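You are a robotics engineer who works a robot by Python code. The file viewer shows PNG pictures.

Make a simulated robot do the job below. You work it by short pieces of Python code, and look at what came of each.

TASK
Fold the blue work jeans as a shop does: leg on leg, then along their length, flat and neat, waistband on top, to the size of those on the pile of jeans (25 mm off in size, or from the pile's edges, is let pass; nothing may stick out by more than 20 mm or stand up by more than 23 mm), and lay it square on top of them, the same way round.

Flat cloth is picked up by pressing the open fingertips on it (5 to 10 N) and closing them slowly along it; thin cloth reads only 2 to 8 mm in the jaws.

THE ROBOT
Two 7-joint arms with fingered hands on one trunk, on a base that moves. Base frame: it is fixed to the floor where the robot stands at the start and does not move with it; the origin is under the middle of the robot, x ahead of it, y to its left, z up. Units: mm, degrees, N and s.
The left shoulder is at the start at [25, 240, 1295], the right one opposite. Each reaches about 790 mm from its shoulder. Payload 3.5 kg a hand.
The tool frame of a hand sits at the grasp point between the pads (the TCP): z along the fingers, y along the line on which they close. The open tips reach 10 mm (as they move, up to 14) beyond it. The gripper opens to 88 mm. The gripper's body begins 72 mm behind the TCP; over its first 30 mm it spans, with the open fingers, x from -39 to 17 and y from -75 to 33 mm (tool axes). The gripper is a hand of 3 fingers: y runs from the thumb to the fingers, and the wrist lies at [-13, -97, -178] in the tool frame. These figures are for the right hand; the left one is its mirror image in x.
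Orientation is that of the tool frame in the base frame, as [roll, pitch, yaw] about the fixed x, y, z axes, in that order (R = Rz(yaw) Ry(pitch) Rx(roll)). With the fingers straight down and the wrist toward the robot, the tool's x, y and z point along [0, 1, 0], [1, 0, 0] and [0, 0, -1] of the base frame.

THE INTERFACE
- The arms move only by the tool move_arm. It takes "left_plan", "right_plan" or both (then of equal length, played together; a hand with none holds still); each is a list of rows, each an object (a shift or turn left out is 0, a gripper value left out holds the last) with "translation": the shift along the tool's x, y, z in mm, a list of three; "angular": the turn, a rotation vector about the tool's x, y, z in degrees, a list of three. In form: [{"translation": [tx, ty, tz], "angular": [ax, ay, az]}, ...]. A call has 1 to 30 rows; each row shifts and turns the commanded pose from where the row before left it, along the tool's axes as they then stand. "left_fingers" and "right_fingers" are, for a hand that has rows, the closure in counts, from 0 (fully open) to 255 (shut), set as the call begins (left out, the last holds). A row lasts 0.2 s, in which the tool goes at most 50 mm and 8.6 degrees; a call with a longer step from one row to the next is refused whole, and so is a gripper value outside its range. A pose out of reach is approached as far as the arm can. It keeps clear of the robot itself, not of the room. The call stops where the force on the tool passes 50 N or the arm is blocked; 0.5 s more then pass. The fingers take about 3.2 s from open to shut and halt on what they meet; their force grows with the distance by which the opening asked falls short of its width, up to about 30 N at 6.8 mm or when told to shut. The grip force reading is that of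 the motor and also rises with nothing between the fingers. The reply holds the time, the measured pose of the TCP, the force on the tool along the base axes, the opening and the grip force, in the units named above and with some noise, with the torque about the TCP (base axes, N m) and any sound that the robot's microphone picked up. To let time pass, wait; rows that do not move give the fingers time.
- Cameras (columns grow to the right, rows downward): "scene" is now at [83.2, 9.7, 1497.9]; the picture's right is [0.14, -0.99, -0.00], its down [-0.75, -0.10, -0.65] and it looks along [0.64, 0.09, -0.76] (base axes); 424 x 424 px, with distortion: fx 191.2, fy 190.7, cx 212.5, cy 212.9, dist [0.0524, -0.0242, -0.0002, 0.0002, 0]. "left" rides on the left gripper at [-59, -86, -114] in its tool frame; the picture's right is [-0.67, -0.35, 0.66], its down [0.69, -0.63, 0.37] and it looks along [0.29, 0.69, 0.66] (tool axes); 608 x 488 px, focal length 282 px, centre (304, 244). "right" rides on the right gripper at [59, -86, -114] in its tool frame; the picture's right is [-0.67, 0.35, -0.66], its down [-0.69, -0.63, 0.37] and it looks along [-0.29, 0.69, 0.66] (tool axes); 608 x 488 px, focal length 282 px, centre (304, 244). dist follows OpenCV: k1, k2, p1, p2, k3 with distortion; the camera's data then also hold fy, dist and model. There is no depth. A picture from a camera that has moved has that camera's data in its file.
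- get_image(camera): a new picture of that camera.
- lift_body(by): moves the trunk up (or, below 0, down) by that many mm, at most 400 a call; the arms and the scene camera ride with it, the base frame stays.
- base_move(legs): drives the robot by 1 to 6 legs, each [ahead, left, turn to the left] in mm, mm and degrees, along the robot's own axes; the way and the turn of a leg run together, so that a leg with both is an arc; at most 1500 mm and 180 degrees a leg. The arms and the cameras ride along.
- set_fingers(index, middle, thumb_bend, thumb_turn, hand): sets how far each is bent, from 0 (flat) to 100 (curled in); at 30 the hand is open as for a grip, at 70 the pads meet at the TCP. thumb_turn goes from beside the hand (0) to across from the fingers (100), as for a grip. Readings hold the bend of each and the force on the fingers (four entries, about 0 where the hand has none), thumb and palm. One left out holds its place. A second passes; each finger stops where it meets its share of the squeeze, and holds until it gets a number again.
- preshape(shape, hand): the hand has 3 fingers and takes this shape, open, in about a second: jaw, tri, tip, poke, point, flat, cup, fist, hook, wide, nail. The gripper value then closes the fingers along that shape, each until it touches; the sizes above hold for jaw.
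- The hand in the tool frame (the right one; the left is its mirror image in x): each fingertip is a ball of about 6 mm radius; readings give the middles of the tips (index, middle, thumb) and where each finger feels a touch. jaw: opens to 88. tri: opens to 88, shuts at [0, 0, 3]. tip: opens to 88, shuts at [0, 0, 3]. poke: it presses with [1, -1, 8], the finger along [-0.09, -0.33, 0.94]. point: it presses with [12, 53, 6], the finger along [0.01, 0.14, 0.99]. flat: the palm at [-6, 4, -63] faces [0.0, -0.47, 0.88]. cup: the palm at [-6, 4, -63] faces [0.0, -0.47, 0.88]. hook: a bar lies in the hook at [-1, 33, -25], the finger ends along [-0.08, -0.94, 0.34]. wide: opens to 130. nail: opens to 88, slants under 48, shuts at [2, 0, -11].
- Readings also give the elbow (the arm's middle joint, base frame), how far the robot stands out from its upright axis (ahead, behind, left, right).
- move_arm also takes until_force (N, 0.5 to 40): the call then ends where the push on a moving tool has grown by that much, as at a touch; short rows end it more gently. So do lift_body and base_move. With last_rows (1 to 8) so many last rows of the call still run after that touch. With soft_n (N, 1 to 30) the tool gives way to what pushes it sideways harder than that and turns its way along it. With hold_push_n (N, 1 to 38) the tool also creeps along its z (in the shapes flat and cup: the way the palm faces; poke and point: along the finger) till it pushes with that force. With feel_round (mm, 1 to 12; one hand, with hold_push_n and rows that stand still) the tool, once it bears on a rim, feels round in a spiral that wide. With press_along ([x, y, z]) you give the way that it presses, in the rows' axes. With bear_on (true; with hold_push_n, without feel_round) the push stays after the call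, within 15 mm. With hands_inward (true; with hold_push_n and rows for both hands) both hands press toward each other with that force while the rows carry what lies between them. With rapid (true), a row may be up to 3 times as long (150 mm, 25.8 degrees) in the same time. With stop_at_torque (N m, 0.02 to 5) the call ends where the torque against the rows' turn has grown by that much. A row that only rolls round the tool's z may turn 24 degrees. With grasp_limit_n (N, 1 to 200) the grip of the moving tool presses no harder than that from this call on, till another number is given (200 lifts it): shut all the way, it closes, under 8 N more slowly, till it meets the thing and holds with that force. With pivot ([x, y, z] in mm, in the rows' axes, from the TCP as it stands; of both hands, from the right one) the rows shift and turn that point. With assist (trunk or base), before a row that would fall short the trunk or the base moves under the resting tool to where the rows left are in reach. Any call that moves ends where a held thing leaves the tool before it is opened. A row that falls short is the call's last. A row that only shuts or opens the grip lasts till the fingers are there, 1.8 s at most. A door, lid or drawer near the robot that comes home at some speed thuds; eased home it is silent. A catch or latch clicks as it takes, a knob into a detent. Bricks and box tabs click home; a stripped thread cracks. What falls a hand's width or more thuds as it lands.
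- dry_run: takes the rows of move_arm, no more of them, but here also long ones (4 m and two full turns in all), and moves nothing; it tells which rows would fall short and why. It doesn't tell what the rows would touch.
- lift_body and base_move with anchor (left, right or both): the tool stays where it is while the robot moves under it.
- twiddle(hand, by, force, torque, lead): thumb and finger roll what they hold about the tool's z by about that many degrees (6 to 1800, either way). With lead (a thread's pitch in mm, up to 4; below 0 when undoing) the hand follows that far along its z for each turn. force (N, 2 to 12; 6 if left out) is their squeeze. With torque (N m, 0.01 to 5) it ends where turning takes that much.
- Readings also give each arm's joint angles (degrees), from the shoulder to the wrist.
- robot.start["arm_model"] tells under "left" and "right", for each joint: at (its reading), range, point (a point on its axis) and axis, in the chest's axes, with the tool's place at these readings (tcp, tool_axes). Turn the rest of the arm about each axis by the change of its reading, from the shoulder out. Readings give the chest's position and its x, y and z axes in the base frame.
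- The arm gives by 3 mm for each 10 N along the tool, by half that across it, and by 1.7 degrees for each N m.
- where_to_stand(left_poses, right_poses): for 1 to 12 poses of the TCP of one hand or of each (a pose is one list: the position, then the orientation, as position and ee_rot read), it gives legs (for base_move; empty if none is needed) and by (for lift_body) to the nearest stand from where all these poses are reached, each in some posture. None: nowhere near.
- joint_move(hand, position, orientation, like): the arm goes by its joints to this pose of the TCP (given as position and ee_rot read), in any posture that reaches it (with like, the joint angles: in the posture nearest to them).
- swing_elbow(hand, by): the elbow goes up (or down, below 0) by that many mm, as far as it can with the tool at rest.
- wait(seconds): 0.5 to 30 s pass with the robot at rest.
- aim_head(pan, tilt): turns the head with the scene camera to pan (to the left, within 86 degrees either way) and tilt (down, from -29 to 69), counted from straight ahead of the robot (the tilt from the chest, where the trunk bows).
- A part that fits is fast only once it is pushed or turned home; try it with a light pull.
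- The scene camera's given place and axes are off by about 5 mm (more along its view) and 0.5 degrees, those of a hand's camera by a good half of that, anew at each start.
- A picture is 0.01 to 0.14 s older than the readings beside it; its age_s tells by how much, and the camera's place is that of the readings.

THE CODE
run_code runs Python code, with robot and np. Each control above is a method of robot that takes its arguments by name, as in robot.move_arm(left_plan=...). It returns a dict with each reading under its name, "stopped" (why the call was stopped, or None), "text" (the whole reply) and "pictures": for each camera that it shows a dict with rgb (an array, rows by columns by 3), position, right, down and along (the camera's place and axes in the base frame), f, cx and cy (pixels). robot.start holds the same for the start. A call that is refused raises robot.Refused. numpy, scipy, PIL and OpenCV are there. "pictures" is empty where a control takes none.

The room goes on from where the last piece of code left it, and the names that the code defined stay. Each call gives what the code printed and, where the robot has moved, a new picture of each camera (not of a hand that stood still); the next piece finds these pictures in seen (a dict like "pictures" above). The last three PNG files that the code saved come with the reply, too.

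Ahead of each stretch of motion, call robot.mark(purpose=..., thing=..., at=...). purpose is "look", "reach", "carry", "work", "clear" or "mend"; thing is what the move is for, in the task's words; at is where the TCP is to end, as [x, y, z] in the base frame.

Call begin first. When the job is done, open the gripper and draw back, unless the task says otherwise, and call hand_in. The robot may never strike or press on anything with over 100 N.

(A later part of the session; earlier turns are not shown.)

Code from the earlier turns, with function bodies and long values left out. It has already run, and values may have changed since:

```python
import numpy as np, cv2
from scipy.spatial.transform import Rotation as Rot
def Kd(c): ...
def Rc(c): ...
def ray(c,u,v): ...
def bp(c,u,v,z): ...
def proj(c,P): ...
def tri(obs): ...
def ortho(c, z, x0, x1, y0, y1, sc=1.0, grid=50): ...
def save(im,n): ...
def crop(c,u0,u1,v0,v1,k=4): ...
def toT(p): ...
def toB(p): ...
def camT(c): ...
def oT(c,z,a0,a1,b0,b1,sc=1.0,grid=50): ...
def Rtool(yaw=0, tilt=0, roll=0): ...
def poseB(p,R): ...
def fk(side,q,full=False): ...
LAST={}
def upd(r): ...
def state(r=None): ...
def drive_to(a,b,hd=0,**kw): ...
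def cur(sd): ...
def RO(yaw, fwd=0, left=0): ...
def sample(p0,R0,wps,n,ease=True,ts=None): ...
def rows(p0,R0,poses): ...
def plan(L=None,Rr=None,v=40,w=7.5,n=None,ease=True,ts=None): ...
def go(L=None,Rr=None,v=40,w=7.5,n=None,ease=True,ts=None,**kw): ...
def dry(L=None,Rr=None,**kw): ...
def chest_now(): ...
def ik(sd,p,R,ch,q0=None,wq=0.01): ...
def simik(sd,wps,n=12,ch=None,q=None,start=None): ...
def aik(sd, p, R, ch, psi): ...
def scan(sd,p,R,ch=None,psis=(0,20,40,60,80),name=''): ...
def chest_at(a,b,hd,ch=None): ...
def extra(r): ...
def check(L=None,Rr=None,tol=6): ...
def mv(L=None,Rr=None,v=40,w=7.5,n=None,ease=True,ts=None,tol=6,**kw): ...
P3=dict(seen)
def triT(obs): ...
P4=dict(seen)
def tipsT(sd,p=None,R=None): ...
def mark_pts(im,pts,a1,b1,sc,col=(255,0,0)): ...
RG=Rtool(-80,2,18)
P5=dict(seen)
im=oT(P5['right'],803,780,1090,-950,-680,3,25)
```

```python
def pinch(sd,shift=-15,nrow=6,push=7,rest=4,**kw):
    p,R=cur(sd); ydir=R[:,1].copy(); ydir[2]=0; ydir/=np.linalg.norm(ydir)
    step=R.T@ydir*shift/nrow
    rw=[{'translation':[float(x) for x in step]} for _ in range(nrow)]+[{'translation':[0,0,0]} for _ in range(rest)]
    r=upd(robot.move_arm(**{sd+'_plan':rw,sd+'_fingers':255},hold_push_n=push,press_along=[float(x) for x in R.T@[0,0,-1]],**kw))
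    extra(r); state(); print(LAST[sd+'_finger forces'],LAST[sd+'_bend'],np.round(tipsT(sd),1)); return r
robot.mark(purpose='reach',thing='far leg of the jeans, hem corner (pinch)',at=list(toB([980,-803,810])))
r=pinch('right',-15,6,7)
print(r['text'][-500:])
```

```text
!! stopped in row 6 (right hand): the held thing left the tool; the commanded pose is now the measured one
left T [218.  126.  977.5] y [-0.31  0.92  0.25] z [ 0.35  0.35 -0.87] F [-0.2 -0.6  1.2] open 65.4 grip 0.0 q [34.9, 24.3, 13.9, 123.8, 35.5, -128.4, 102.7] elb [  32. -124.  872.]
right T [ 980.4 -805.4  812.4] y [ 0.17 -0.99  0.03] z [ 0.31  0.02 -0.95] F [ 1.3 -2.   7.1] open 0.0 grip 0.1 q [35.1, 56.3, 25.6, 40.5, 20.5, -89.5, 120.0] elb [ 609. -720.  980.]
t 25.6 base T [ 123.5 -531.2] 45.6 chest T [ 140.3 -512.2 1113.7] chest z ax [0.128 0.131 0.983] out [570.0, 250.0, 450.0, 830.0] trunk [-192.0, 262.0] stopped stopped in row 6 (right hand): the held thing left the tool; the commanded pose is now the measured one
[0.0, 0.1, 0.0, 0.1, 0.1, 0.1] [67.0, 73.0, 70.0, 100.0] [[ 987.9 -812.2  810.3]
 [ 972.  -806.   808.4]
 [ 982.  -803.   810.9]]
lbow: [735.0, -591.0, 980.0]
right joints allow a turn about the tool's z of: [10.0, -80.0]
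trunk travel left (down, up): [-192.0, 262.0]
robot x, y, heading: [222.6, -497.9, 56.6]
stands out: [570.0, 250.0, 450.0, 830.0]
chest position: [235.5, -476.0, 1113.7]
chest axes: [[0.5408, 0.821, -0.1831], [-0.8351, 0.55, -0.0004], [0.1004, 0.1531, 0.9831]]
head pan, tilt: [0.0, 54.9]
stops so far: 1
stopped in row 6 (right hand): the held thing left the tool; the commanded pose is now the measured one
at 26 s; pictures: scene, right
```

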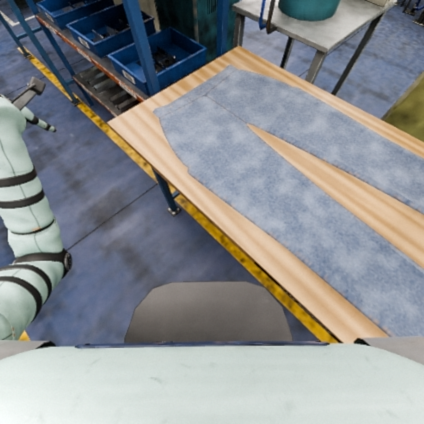

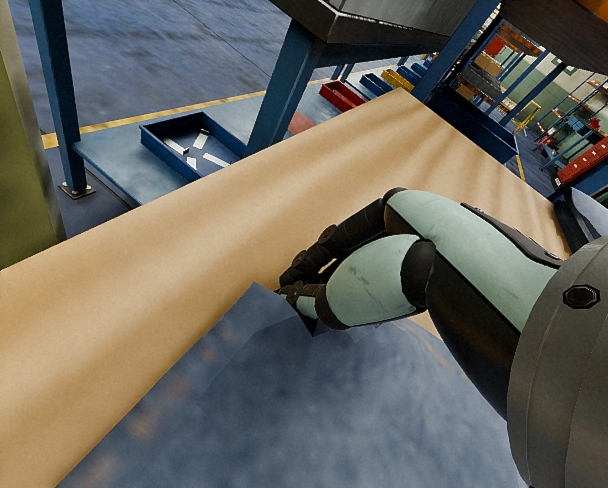

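```python
P6=dict(seen)
save(crop(P6['right'],170,470,170,420,4),'a.png')
im=oT(P6['right'],803,780,1090,-950,-680,3,25)
save(mark_pts(im,tipsT('right'),1090,-680,3),'b.png')
g=(255*(crop(P6['right'],220,400,230,370,7)/255.)**0.55).astype(np.uint8); save(g,'c.png')
```

```text
at 26 s; pictures: a.png, b.png, c.png
```

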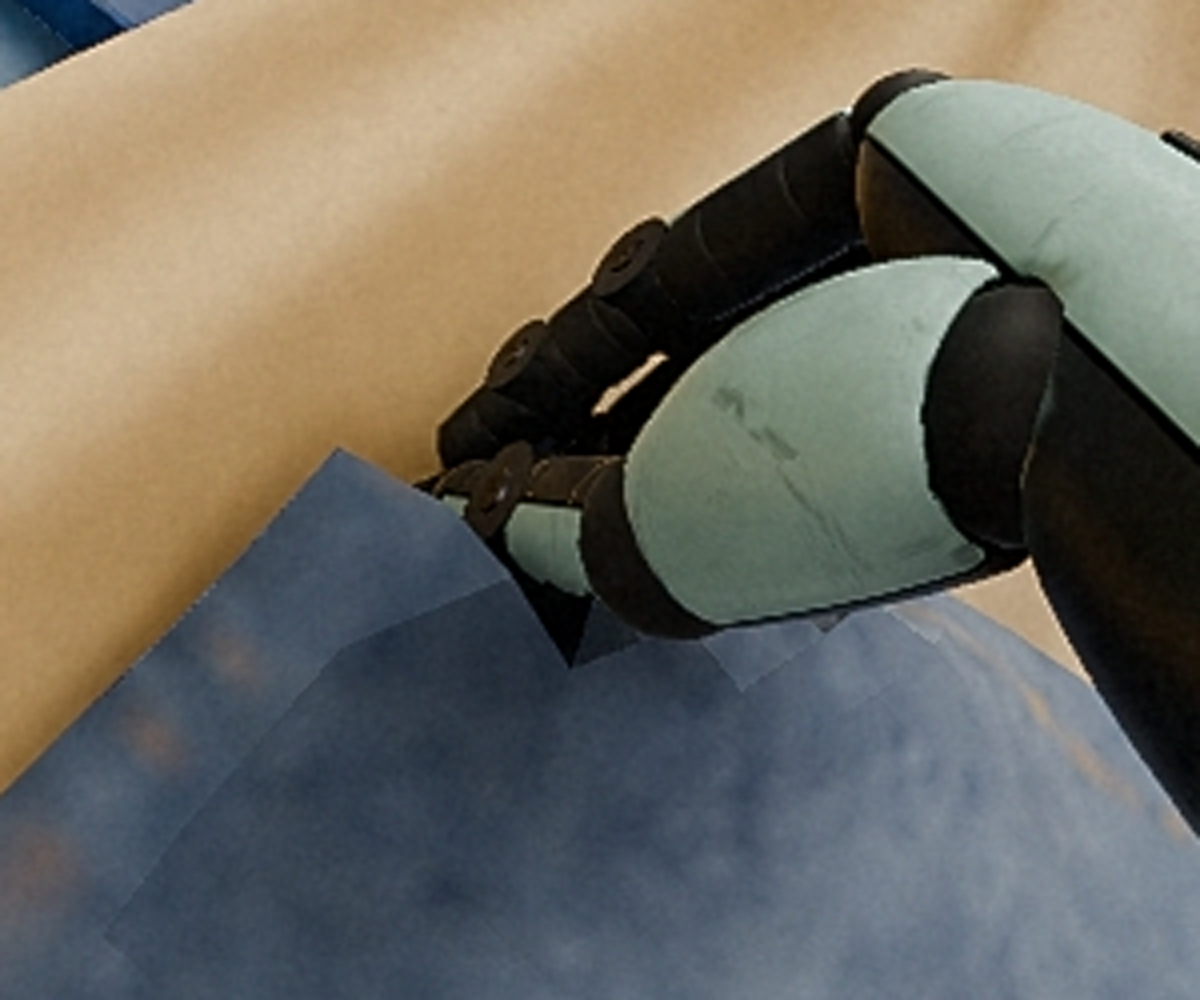

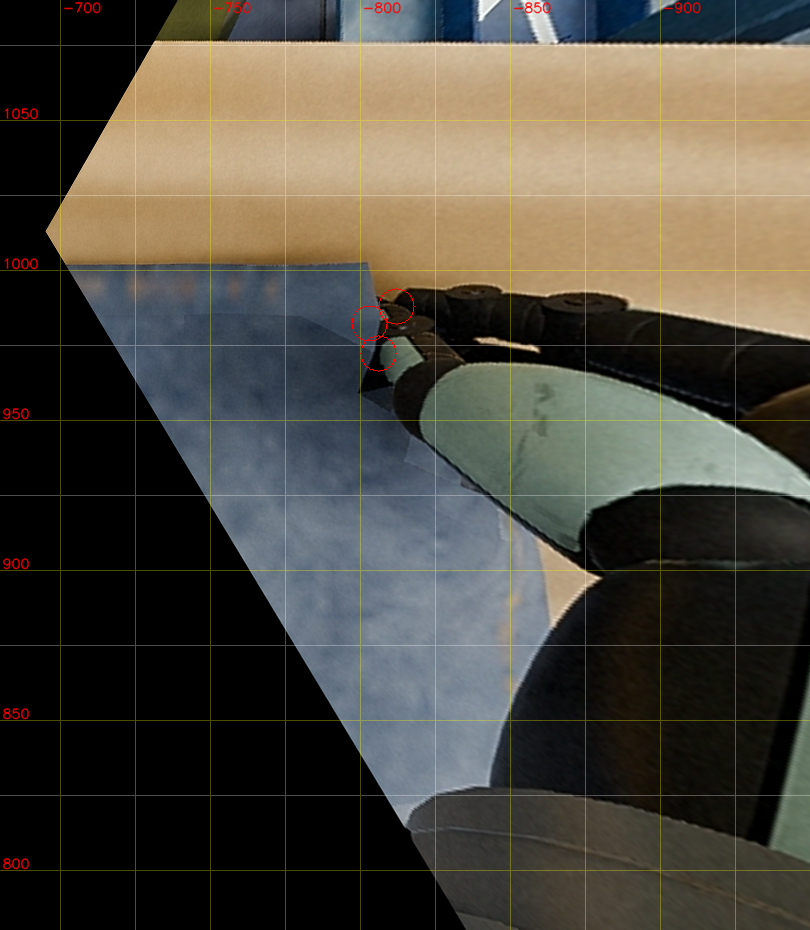

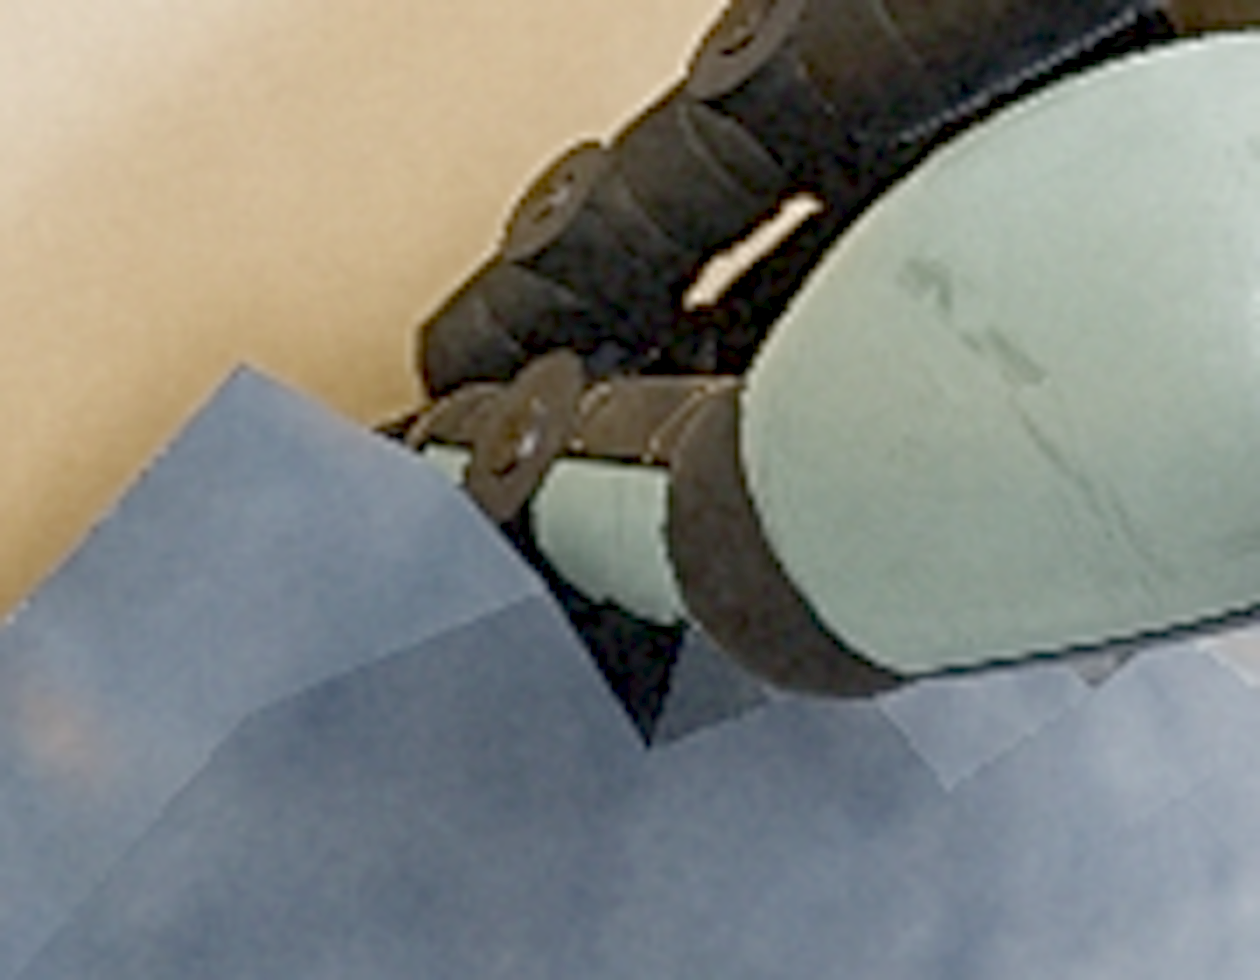

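```python
robot.mark(purpose='mend',thing='far leg of the jeans, hem corner',at=list(toB([978,-800,840])))
RG=Rtool(-80,3,15)
r=mv(None,[([980,-803,838],RG),([978,-800,840],RG)],n=8,ts=[0,0.45,1],right_fingers=0)
r=upd(robot.wait(seconds=1.2)); state(); print(np.round(tipsT('right'),1))
```

```text
left T [219.3 125.5 977.8] y [-0.31  0.92  0.25] z [ 0.35  0.35 -0.87] F [ 0.2 -0.  -0.2] open 65.4 grip 0.0 q [34.9, 24.3, 13.9, 123.9, 35.5, -128.5, 102.7] elb [  32. -124.  872.]
right T [ 978.4 -801.8  837.1] y [ 0.18 -0.98  0.05] z [ 0.27 -0.   -0.96] F [ 1. -1.  0.] open 82.2 grip 0.0 q [36.7, 56.9, 26.8, 43.3, 21.2, -96.8, 118.8] elb [ 612. -718.  986.]
t 28.0 base T [ 123.5 -531.2] 45.6 chest T [ 142.1 -512.7 1113.6] chest z ax [0.129 0.131 0.983] out [570.0, 250.0, 450.0, 850.0] trunk [-192.0, 262.0] stopped None
left T [219.2 125.4 977.8] y [-0.31  0.92  0.25] z [ 0.35  0.35 -0.87] F [ 0.2 -0.  -0.2] open 65.4 grip 0.0 q [34.9, 24.3, 13.9, 123.9, 35.5, -128.4, 102.7] elb [  32. -124.  872.]
right T [ 978.4 -801.8  837. ] y [ 0.18 -0.98  0.05] z [ 0.27 -0.   -0.96] F [ 1.  -0.9  0. ] open 82.2 grip 0.1 q [36.6, 56.9, 26.8, 43.3, 21.2, -96.8, 118.8] elb [ 612. -718.  986.]
t 29.2 base T [ 123.5 -531.2] 45.6 chest T [ 142.1 -512.7 1113.6] chest z ax [0.129 0.131 0.983] out [570.0, 250.0, 450.0, 850.0] trunk [-192.0, 262.0] stopped None
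[[ 992.7 -849.4  839.4]
 [ 979.5 -852.4  834.9]
 [ 969.7 -752.8  833.4]]
at 29 s; pictures: scene, right
```

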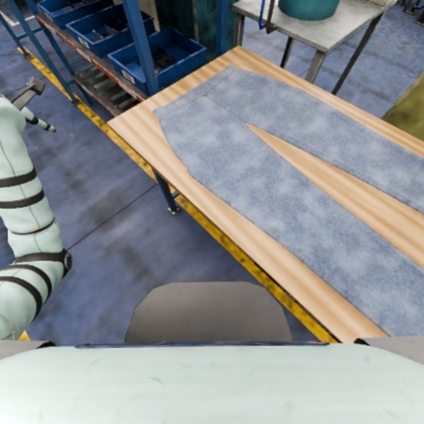

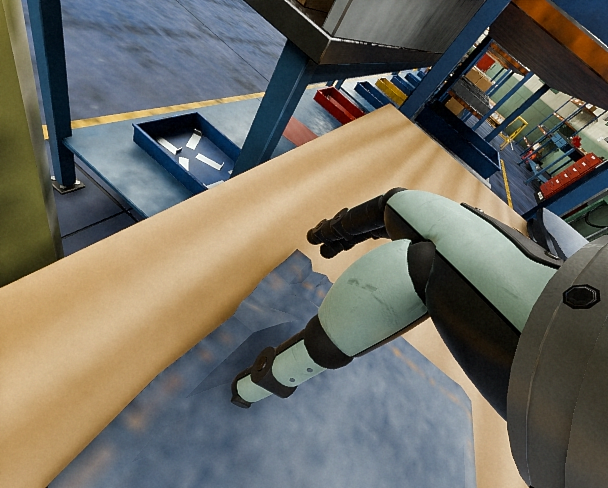

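```python
P7=dict(seen)
im=oT(P7['right'],804,780,1090,-950,-650,3,25)
save(mark_pts(im,tipsT('right'),1090,-650,3),'b.png')
g=(255*(crop(P7['right'],130,430,210,440,4)/255.)**0.7).astype(np.uint8); save(g,'c.png')
print(LAST['right_fingertips'],LAST['right_bend'])
```

```text
[[5.4, 49.4, 1.6], [-8.9, 49.8, 2.5], [0.0, -49.9, 1.0]] [30.0, 30.0, 34.0, 97.0]
at 29 s; pictures: b.png, c.png
```

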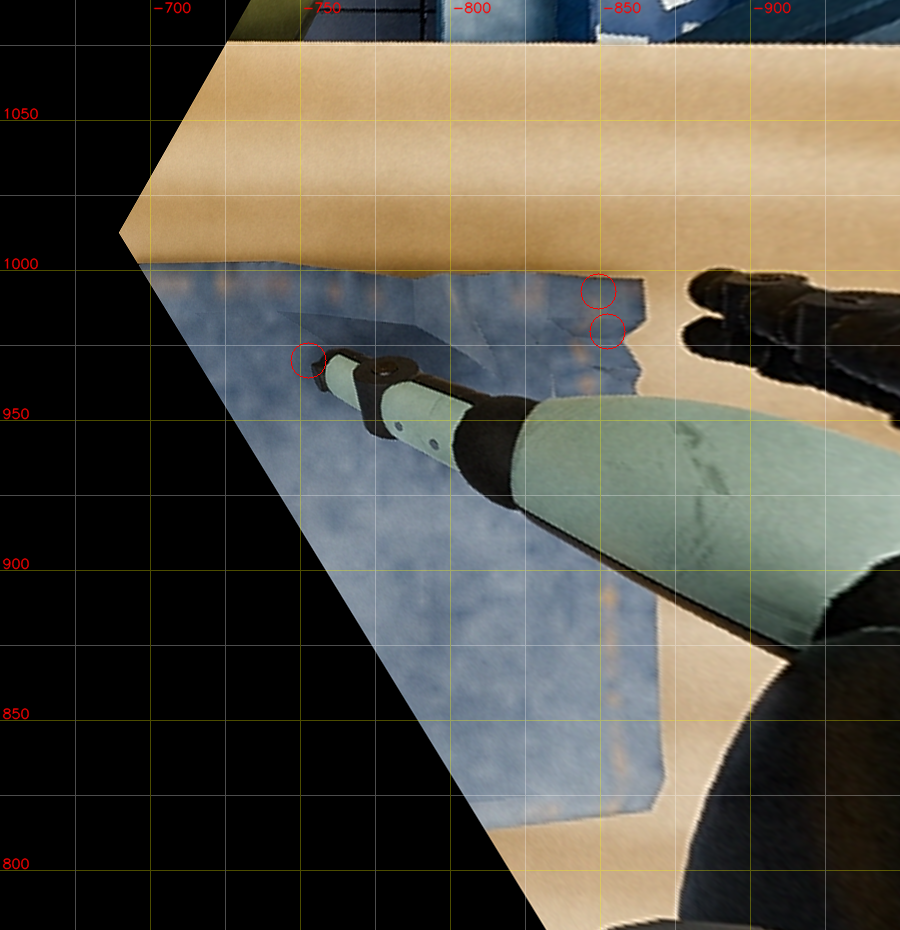

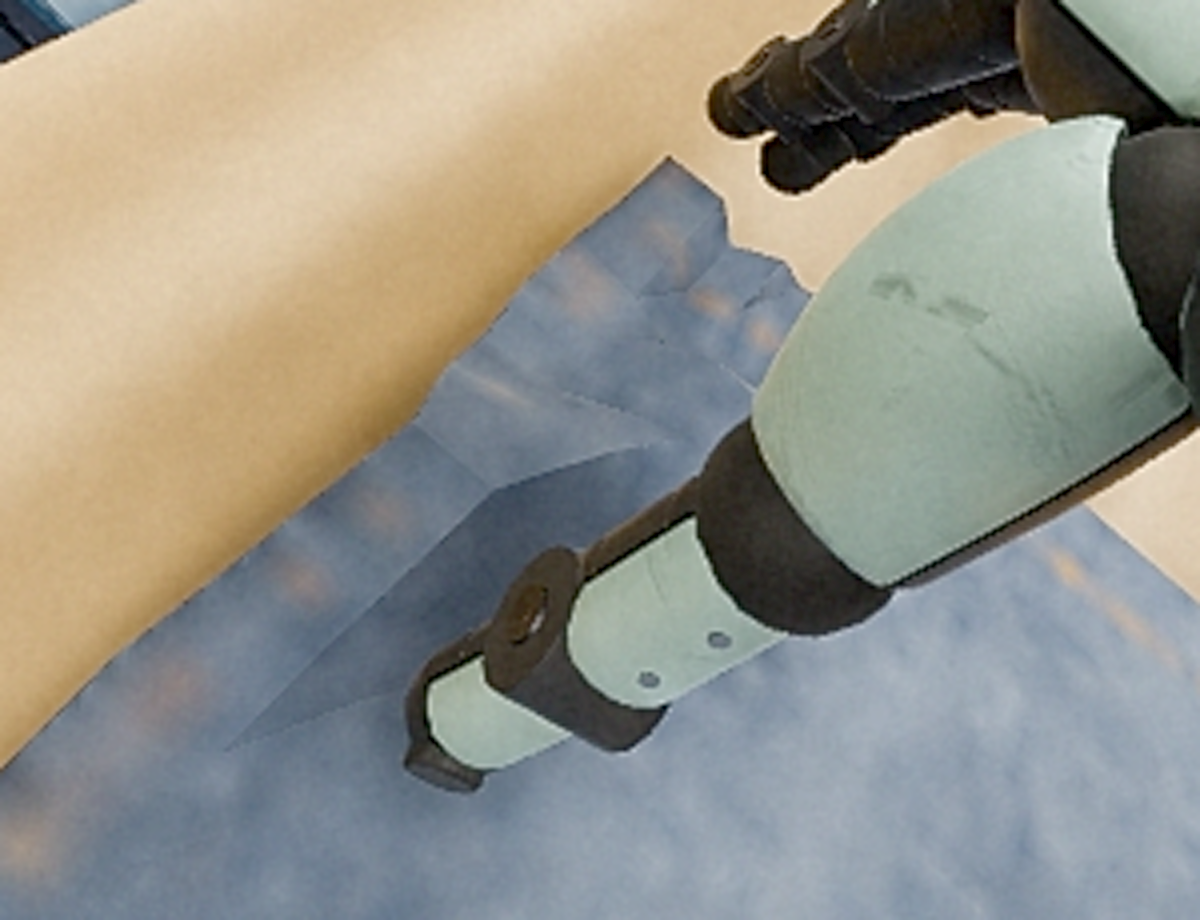

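```python
def press(sd,push=6,nrow=5,**kw):
    p,R=cur(sd)
    r=upd(robot.move_arm(**{sd+'_plan':[{'translation':[0,0,0]}]*nrow},hold_push_n=push,press_along=[float(x) for x in R.T@[0,0,-1]],**kw))
    extra(r); state(); print(LAST[sd+'_finger forces'],LAST[sd+'_bend'],np.round(tipsT(sd),1)); return r
robot.mark(purpose='reach',thing='far leg of the jeans, hem corner (pinch)',at=list(toB([977,-797,810])))
RG=Rtool(-82,3,15)
r=mv(None,[([977,-797,815],RG)],v=10)
r=press('right',6,5)
```

```text
left T [219.2 125.4 977.9] y [-0.31  0.92  0.25] z [ 0.35  0.35 -0.87] F [ 0.2 -0.  -0.2] open 65.4 grip 0.0 q [34.9, 24.3, 13.9, 123.9, 35.5, -128.5, 102.7] elb [  32. -124.  872.]
right T [ 977.  -797.5  814.8] y [ 0.14 -0.99  0.05] z [ 0.26 -0.02 -0.97] F [ 1.6 -1.  -0.2] open 82.2 grip 0.1 q [38.7, 55.9, 24.8, 38.2, 18.6, -94.0, 121.5] elb [ 615. -707.  986.]
t 30.1 base T [ 123.5 -531.2] 45.6 chest T [ 142.  -512.7 1113.6] chest z ax [0.129 0.131 0.983] out [570.0, 250.0, 450.0, 850.0] trunk [-192.0, 262.0] stopped None
left T [218.4 125.8 977.5] y [-0.31  0.92  0.25] z [ 0.35  0.35 -0.87] F [-0.9 -0.3  0. ] open 65.4 grip 0.1 q [34.9, 24.3, 13.9, 123.8, 35.5, -128.4, 102.7] elb [  32. -124.  872.]
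right T [ 976.8 -796.7  812.4] y [ 0.14 -0.99  0.05] z [ 0.26 -0.02 -0.96] F [ 2.2 -1.9  6.4] open 82.9 grip 0.1 q [38.9, 55.8, 24.4, 37.3, 18.2, -92.9, 121.5] elb [ 616. -706.  986.]
t 31.6 base T [ 123.5 -531.2] 45.6 chest T [ 140.7 -512.4 1113.7] chest z ax [0.128 0.131 0.983] out [570.0, 250.0, 450.0, 850.0] trunk [-192.0, 262.0] stopped None
[0.1, 0.0, 0.0, 0.1, 0.0, 0.0] [30.0, 30.0, 33.0, 97.0] [[ 989.3 -844.8  814.9]
 [ 976.7 -847.2  808.9]
 [ 970.1 -747.4  808.7]]
at 32 s; pictures: scene, right
```

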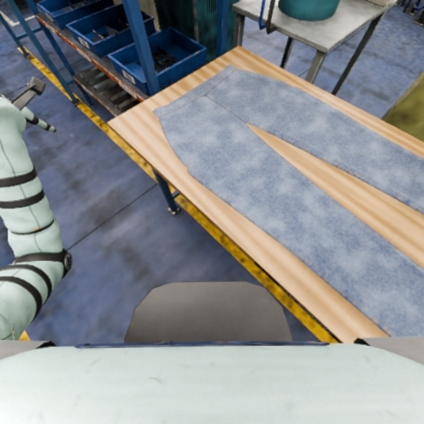

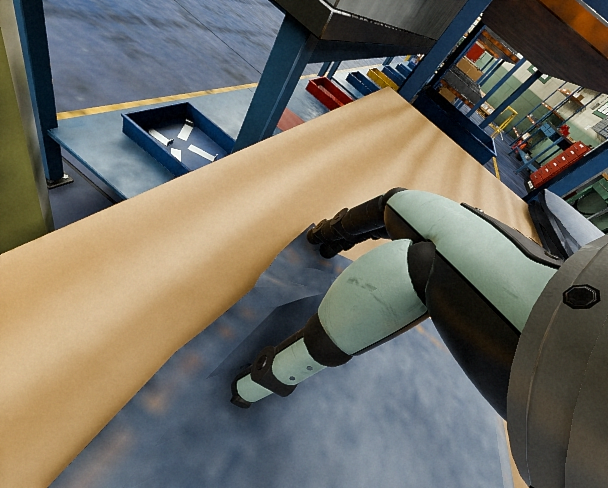

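```python
def pinch2(sd,shift=-40,push=6,tilts=None,nrow=15,rest=4,**kw):
    p,R=cur(sd); ydir=R[:,1].copy(); ydir[2]=0; ydir/=np.linalg.norm(ydir)
    tl=np.interp(np.arange(1,nrow+1)/nrow,np.linspace(0,1,len(tilts)),tilts) if tilts else np.zeros(nrow)
    poses=[(p+ydir*shift*(i+1)/nrow, R@Rot.from_euler('x',-tl[i],degrees=True).as_matrix()) for i in range(nrow)]
    rw=rows(p,R,poses)+[{'translation':[0,0,0]} for _ in range(rest)]
    r=upd(robot.move_arm(**{sd+'_plan':rw,sd+'_fingers':255},hold_push_n=push,press_along=[float(x) for x in R.T@[0,0,-1]],**kw))
    extra(r); state(); print(LAST[sd+'_finger forces'],LAST[sd+'_bend'],np.round(tipsT(sd),1)); return r
r=pinch2('right',-34,6,[0,-1,-0.8,0.3,2.5])
```

```text
left T [218.4 125.7 977.7] y [-0.31  0.92  0.25] z [ 0.35  0.35 -0.87] F [-0.3  0.2 -0.6] open 65.4 grip 0.0 q [34.9, 24.3, 13.9, 123.8, 35.5, -128.4, 102.7] elb [  32. -124.  872.]
right T [ 971.6 -762.7  814.8] y [ 0.12 -0.99  0.09] z [ 0.27 -0.05 -0.96] F [ 0.2 -3.6  7.3] open 49.8 grip 0.0 q [39.8, 51.7, 24.2, 43.0, 15.7, -99.9, 127.1] elb [ 612. -690.  972.]
t 35.9 base T [ 123.5 -531.2] 45.6 chest T [ 140.6 -512.6 1113.7] chest z ax [0.128 0.131 0.983] out [570.0, 250.0, 450.0, 820.0] trunk [-192.0, 262.0] stopped None
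[0.1, 0.1, 0.1, 0.0, 0.1, 0.0] [32.0, 70.0, 43.0, 98.0] [[ 983.5 -809.   817.7]
 [ 965.3 -768.9  809.3]
 [ 968.6 -726.1  809.8]]
at 36 s; pictures: scene, right
```

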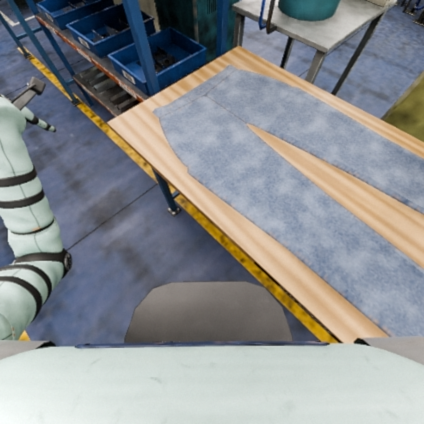

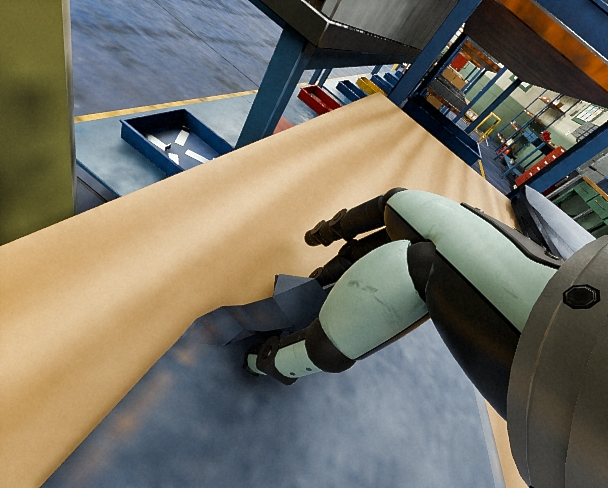

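```python
print(LAST['text'][LAST['text'].find('right_position'):])
P8=dict(seen)
g=(255*(crop(P8['right'],150,420,190,420,4)/255.)**0.6).astype(np.uint8); save(g,'c.png')
im=oT(P8['right'],804,780,1090,-950,-650,3,25)
save(mark_pts(im,tipsT('right'),1090,-650,3),'b.png')
```

```text
right_position: [1099.3, -563.3, 814.8]
right_ee_rot: [174.6, -15.1, 19.6]
right_wrist_force: [0.9, -3.5, 7.3]
right_mean force: [0.82, -3.45, 7.15]
right_ft_torque: [0.23, 0.1, 0.23]
right_opening: 49.8
right_finger_force: 0.0
right_shape: jaw
right_bend: [32.0, 70.0, 43.0, 98.0]
right_finger forces: [0.1, 0.1, 0.1, 0.0, 0.1, 0.0]
right_fingertips: [[5.4, 47.5, 2.9], [-8.3, 4.8, 3.9], [1.1, -37.0, 2.0]]
right_joint angles: [39.8, 51.7, 24.2, 43.0, 15.7, -99.9, 127.1]
right_elbow: [732.0, -561.0, 972.0]
right joints allow a turn about the tool's z of: [10.0, -90.0]
trunk travel left (down, up): [-192.0, 262.0]
robot x, y, heading: [222.6, -497.9, 56.6]
stands out: [570.0, 250.0, 450.0, 820.0]
chest position: [235.8, -476.4, 1113.7]
chest axes: [[0.5408, 0.821, -0.183], [-0.8351, 0.5501, 0.0], [0.1007, 0.1528, 0.9831]]
head pan, tilt: [0.0, 54.9]
stops so far: 1
at 36 s; pictures: c.png, b.png
```

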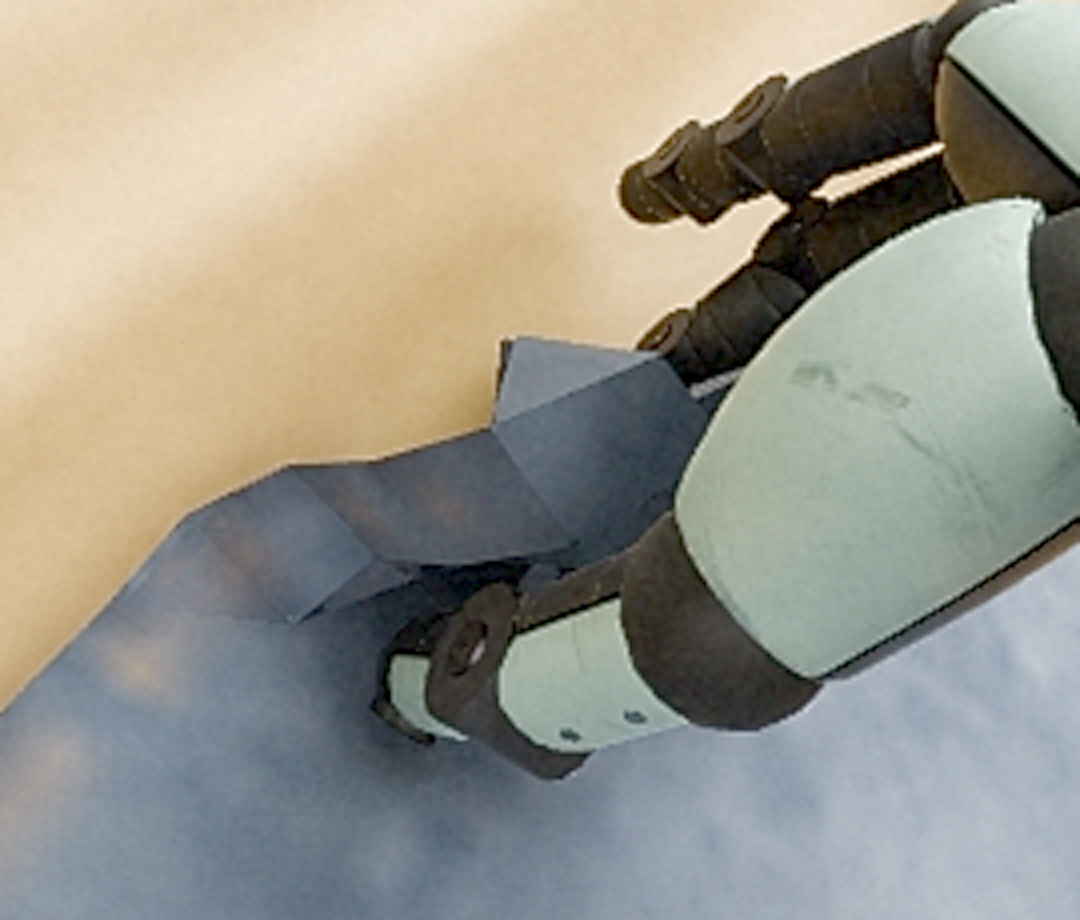

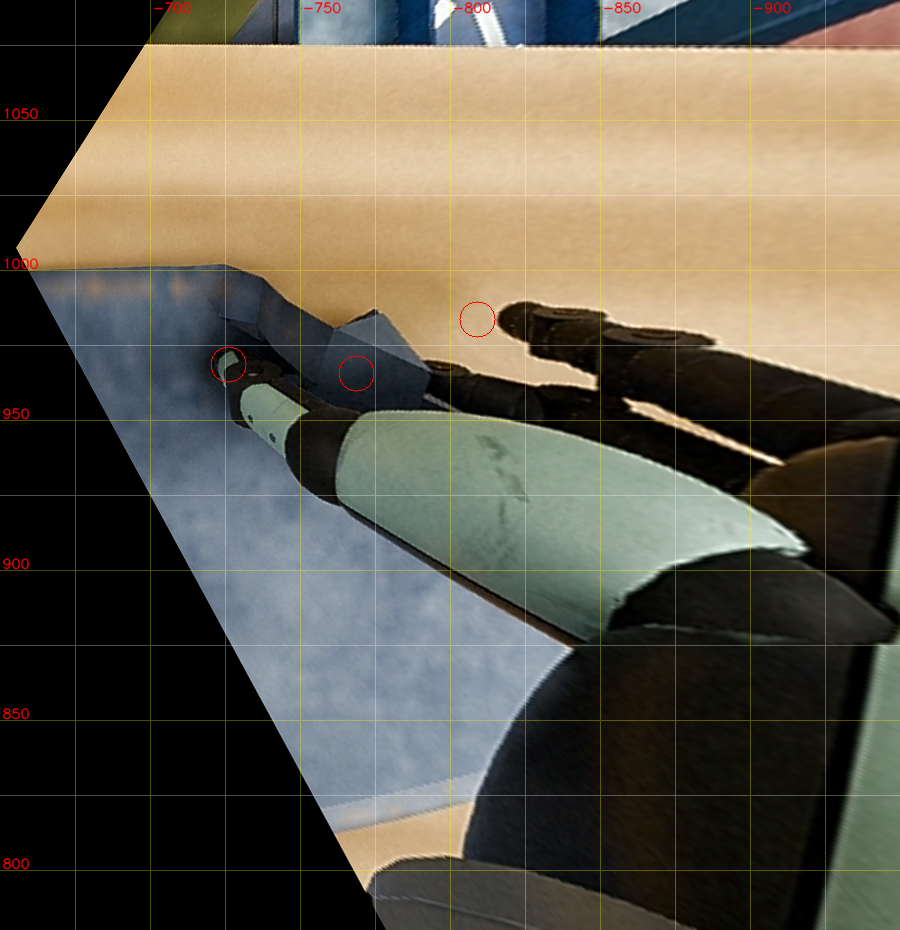

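```python
r=upd(robot.move_arm(right_plan=[{'translation':[0,0,0]}]*8,right_fingers=255)); extra(r); state()
print(LAST['right_finger forces'],LAST['right_bend'],np.round(tipsT('right'),1))
```

```text
left T [218.6 125.9 977.6] y [-0.31  0.92  0.25] z [ 0.35  0.35 -0.87] F [0.3 0.  0.1] open 65.4 grip 0.1 q [34.9, 24.3, 13.9, 123.9, 35.5, -128.5, 102.7] elb [  32. -124.  872.]
right T [ 971.5 -761.6  812.6] y [ 0.13 -0.99  0.09] z [ 0.27 -0.06 -0.96] F [-0.4 -1.   3.8] open 6.6 grip 29.9 q [39.7, 51.5, 24.0, 43.0, 15.6, -99.9, 127.2] elb [ 612. -690.  971.]
t 39.0 base T [ 123.5 -531.2] 45.6 chest T [ 141.3 -512.2 1113.6] chest z ax [0.129 0.131 0.983] out [570.0, 250.0, 450.0, 800.0] trunk [-192.0, 262.0] stopped None
[0.0, 0.0, 0.0, 0.0, 0.0, 0.0] [65.0, 74.0, 68.0, 100.0] [[ 979.2 -773.8  812.3]
 [ 961.9 -756.1  809.9]
 [ 975.9 -764.2  818.6]]
at 39 s; pictures: scene, right
```

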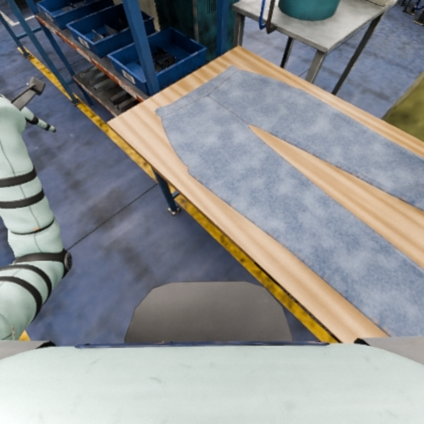

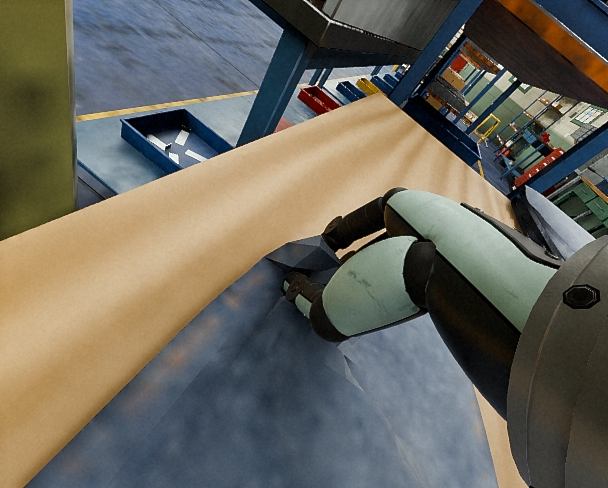

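```python
P9=dict(seen)
save(np.vstack([oT(P8['scene'],802,350,1100,-900,300,1.0),oT(P9['scene'],802,350,1100,-900,300,1.0)]),'a.png')
g=(255*(crop(P9['right'],150,420,190,420,4)/255.)**0.6).astype(np.uint8); save(g,'c.png')
```

```text
at 39 s; pictures: a.png, c.png
```

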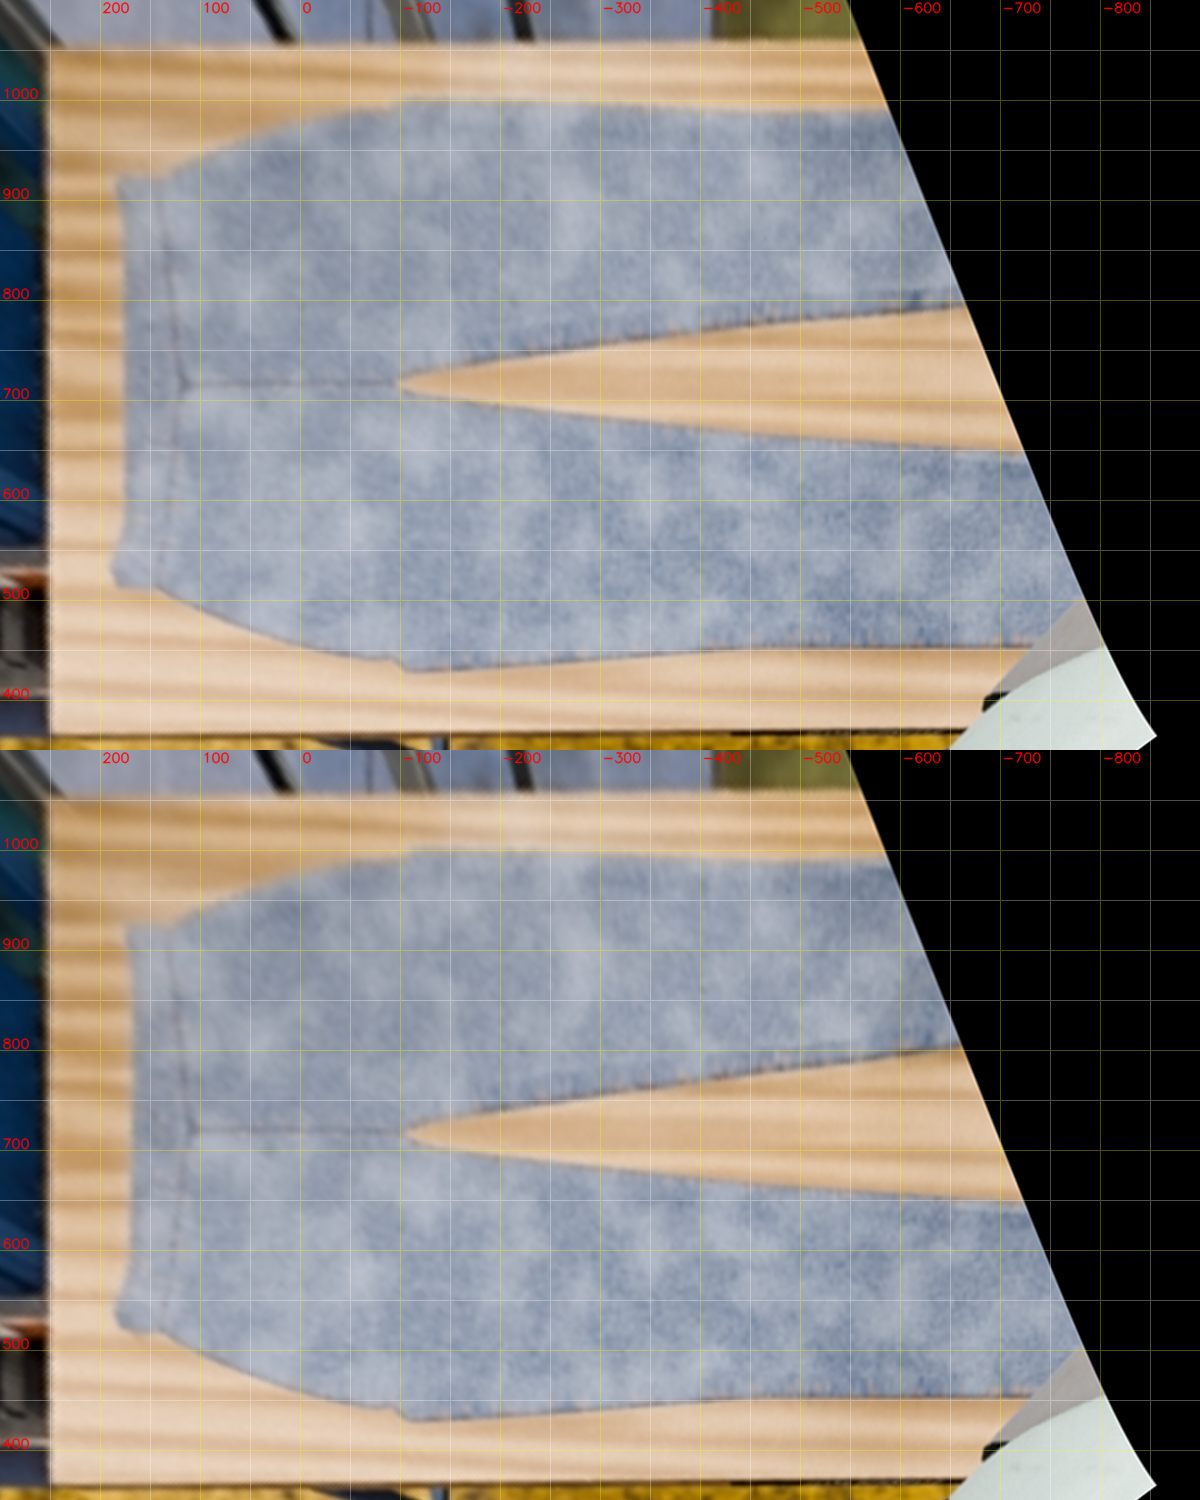

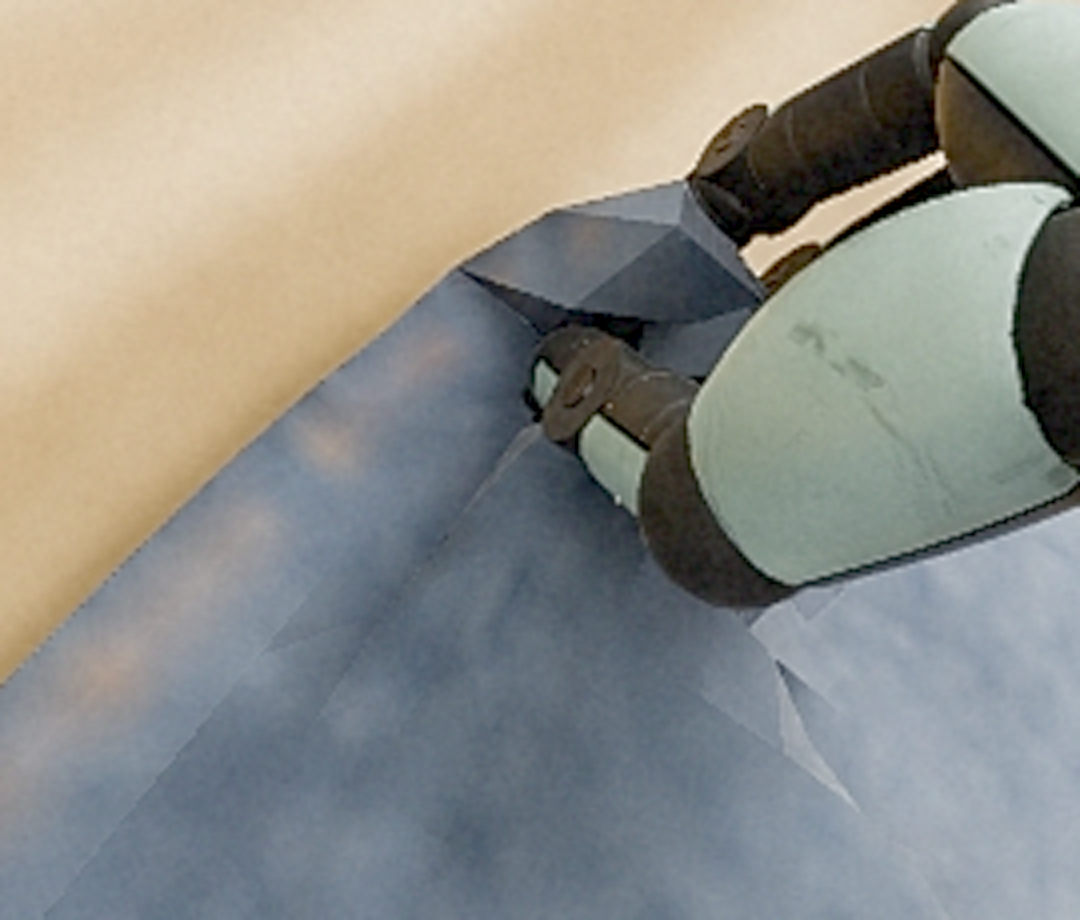

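```python
robot.mark(purpose='work',thing='far leg of the jeans: fold leg on leg',at=list(toB([870,-712,935])))
Rw=[([965,-757,840],RO(-82,18)),([925,-738,895],RO(-80,28)),([870,-712,935],RO(-78,40))]
simik('right',Rw,4)
r=mv(None,Rw,v=22)
robot.aim_head(pan=-45,tilt=48)
```

```text
right [ 959. -754.  853.] [  34.   49.   32.   60.   19. -109.  128.] 1.3 [ 596. -701.  949.]
right [ 932. -741.  887.] [  29.   43.   36.   79.   19. -117.  130.] 1.0 [ 572. -706.  918.]
right [ 903. -728.  914.] [  25.   38.   38.   94.   18. -121.  132.] 0.6 [ 548. -706.  893.]
right [ 870. -712.  935.] [  21.   33.   37.  108.   16. -123.  134.] 0.4 [ 523. -707.  872.]
left T [219.  125.7 977.7] y [-0.31  0.92  0.25] z [ 0.35  0.35 -0.87] F [ 0.2 -0.2  0. ] open 65.4 grip 0.0 q [34.9, 24.3, 13.9, 123.9, 35.5, -128.4, 102.7] elb [  32. -124.  872.]
right T [ 870.7 -712.4  933.9] y [ 0.15 -0.98  0.13] z [ 0.64 -0.01 -0.77] F [ 1.4  0.5 -0.2] open 6.7 grip 30.5 q [21.4, 33.0, 37.0, 108.0, 15.8, -124.0, 134.7] elb [ 524. -708.  872.]
t 42.1 base T [ 123.5 -531.2] 45.6 chest T [ 141.5 -512.4 1113.6] chest z ax [0.129 0.131 0.983] out [570.0, 250.0, 450.0, 690.0] trunk [-192.0, 262.0] stopped None
at 44 s; pictures: scene, right
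```

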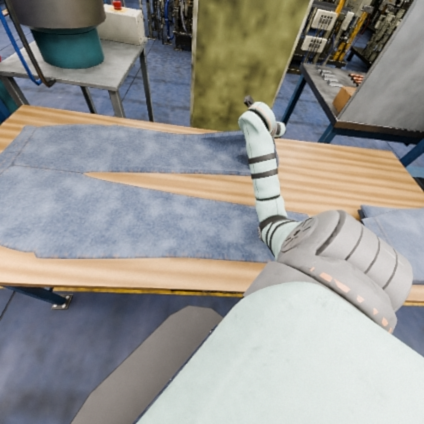

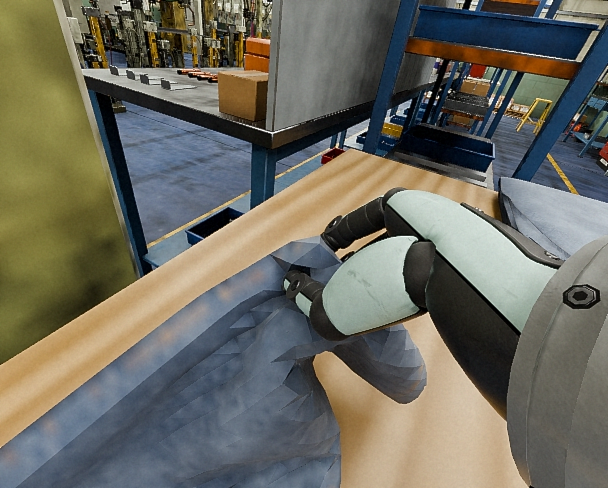

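```python
robot.mark(purpose='reach',thing='far leg of the jeans, hip edge',at=list(toB([945,70,870])))
r=drive_to(122,-410,0,anchor='right'); extra(r); state()
assert not r['stopped']
robot.aim_head(pan=15,tilt=48)
c2=chest_at(122,-255,-36)
scan('right',[745,-660,965],RO(-70,58),c2,(0,30),'R at base2')
scan('right',[745,-660,965],RO(-70,58),None,(0,30),'R now')
scan('left',[945,60,812],Rtool(85,2,-18),c2,(0,30),'L pinch')
```

```text
left T [660.2 -20.  977.2] y [0.44 0.86 0.25] z [ 0.5  -0.01 -0.87] F [ 0.1 -0.4 -1.8] open 65.4 grip 0.0 q [34.8, 24.2, 14.0, 124.1, 35.6, -128.6, 102.7] elb [351. -62. 872.]
right T [ 870.9 -714.5  933.8] y [ 0.15 -0.98  0.13] z [ 0.64 -0.01 -0.77] F [-0.1  0.3  0.3] open 6.7 grip 30.0 q [64.1, 21.0, -9.8, 63.4, 9.2, -97.2, 134.2] elb [ 464. -693.  969.]
t 51.1 base T [ 123.2 -408.8] 0.0 chest T [ 149.8 -409.3 1113.7] chest z ax [ 0.185 -0.     0.983] out [770.0, 260.0, 450.0, 350.0] trunk [-193.0, 262.0] stopped None
R at base2 right [745, -660, 965]
   psi 0 (array([ 64, -13,  -1,  61, -26, -51, 105]), 10, array([ 292, -529,  960]))
   psi 30 (array([ 68,   1, -24,  61, -10, -61, 125]), 23, array([ 286, -580,  974]))
R now right [745, -660, 965]
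   psi 0 (array([ 36,  -2,   0, 109, -24, -85, 114]), 21, array([ 342, -619,  851]))
   psi 30 (array([  40,   22,  -18,  109,   -1, -107,  142]), 29, array([ 369, -723,  879]))
L pinch left [945, 60, 812]
   psi 0 (array([ 47,  42,  41,  44,  -5, -91, 114]), 42, array([583, -69, 971]))
   psi 30 (array([ 42,  51,  17,  44,  21, -96, 126]), 42, array([581, -34, 980]))
at 53 s; pictures: scene, left
```

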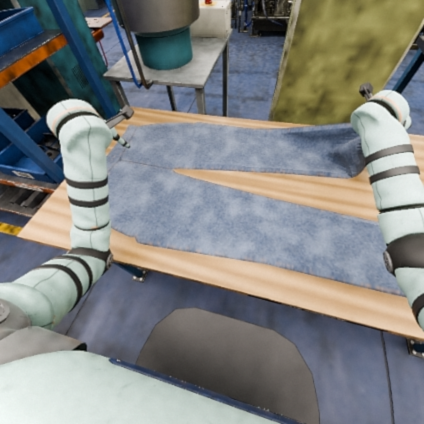

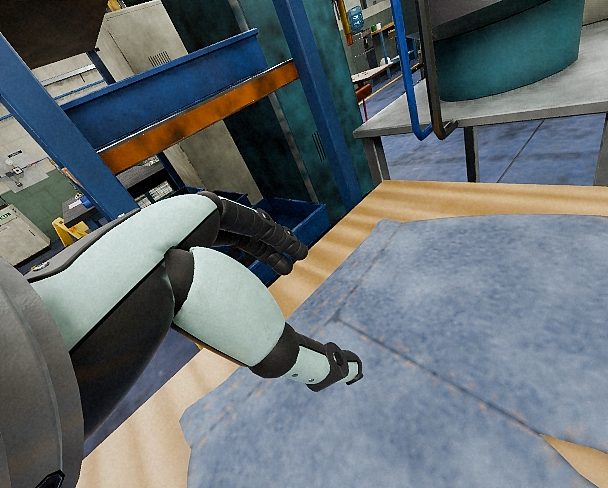

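```python
Lw=[([745,50,975],RO(80,28))]; Rw=[([810,-685,958],RO(-75,48)),([750,-655,965],RO(-72,56))]
simik('left',Lw,3); simik('right',Rw,3)
r=mv(Lw,Rw,v=25)
```

```text
left [688.   3. 976.] [  39.   25.   15.  114.   33. -127.  106.] 0.3 [374. -60. 887.]
left [717.  27. 976.] [  45.   27.   15.  104.   30. -125.  109.] 0.4 [396. -58. 906.]
left [745.  50. 975.] [  50.   29.   16.   92.   27. -122.  113.] 0.5 [418. -56. 930.]
right [ 832. -696.  952.] [  56.   20.   -9.   81.    7. -103.  135.] 0.8 [ 440. -699.  930.]
right [ 792. -676.  961.] [  48.   18.  -11.   96.    4. -106.  137.] 0.5 [ 411. -702.  899.]
right [ 750. -655.  965.] [  42.   18.  -15.  107.   -1. -108.  140.] 0.4 [ 381. -704.  874.]
left T [744.4  50.  975.5] y [0.15 0.98 0.08] z [ 0.47 -0.   -0.88] F [ 0.5 -1.3 -0.1] open 65.4 grip 0.0 q [50.6, 27.8, 17.0, 92.4, 26.0, -122.0, 111.2] elb [418. -63. 931.]
right T [ 749.  -655.7  965.1] y [ 0.17 -0.95  0.25] z [ 0.83  0.   -0.56] F [ 1.3  0.  -0.2] open 6.7 grip 29.5 q [41.3, 17.0, -14.8, 107.8, -1.0, -108.5, 139.1] elb [ 378. -703.  873.]
t 56.7 base T [ 123.2 -408.8] 0.0 chest T [ 149.5 -409.  1114. ] chest z ax [ 0.184 -0.     0.983] out [650.0, 260.0, 520.0, 360.0] trunk [-193.0, 262.0] stopped None
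at 57 s; pictures: scene, right, left
```

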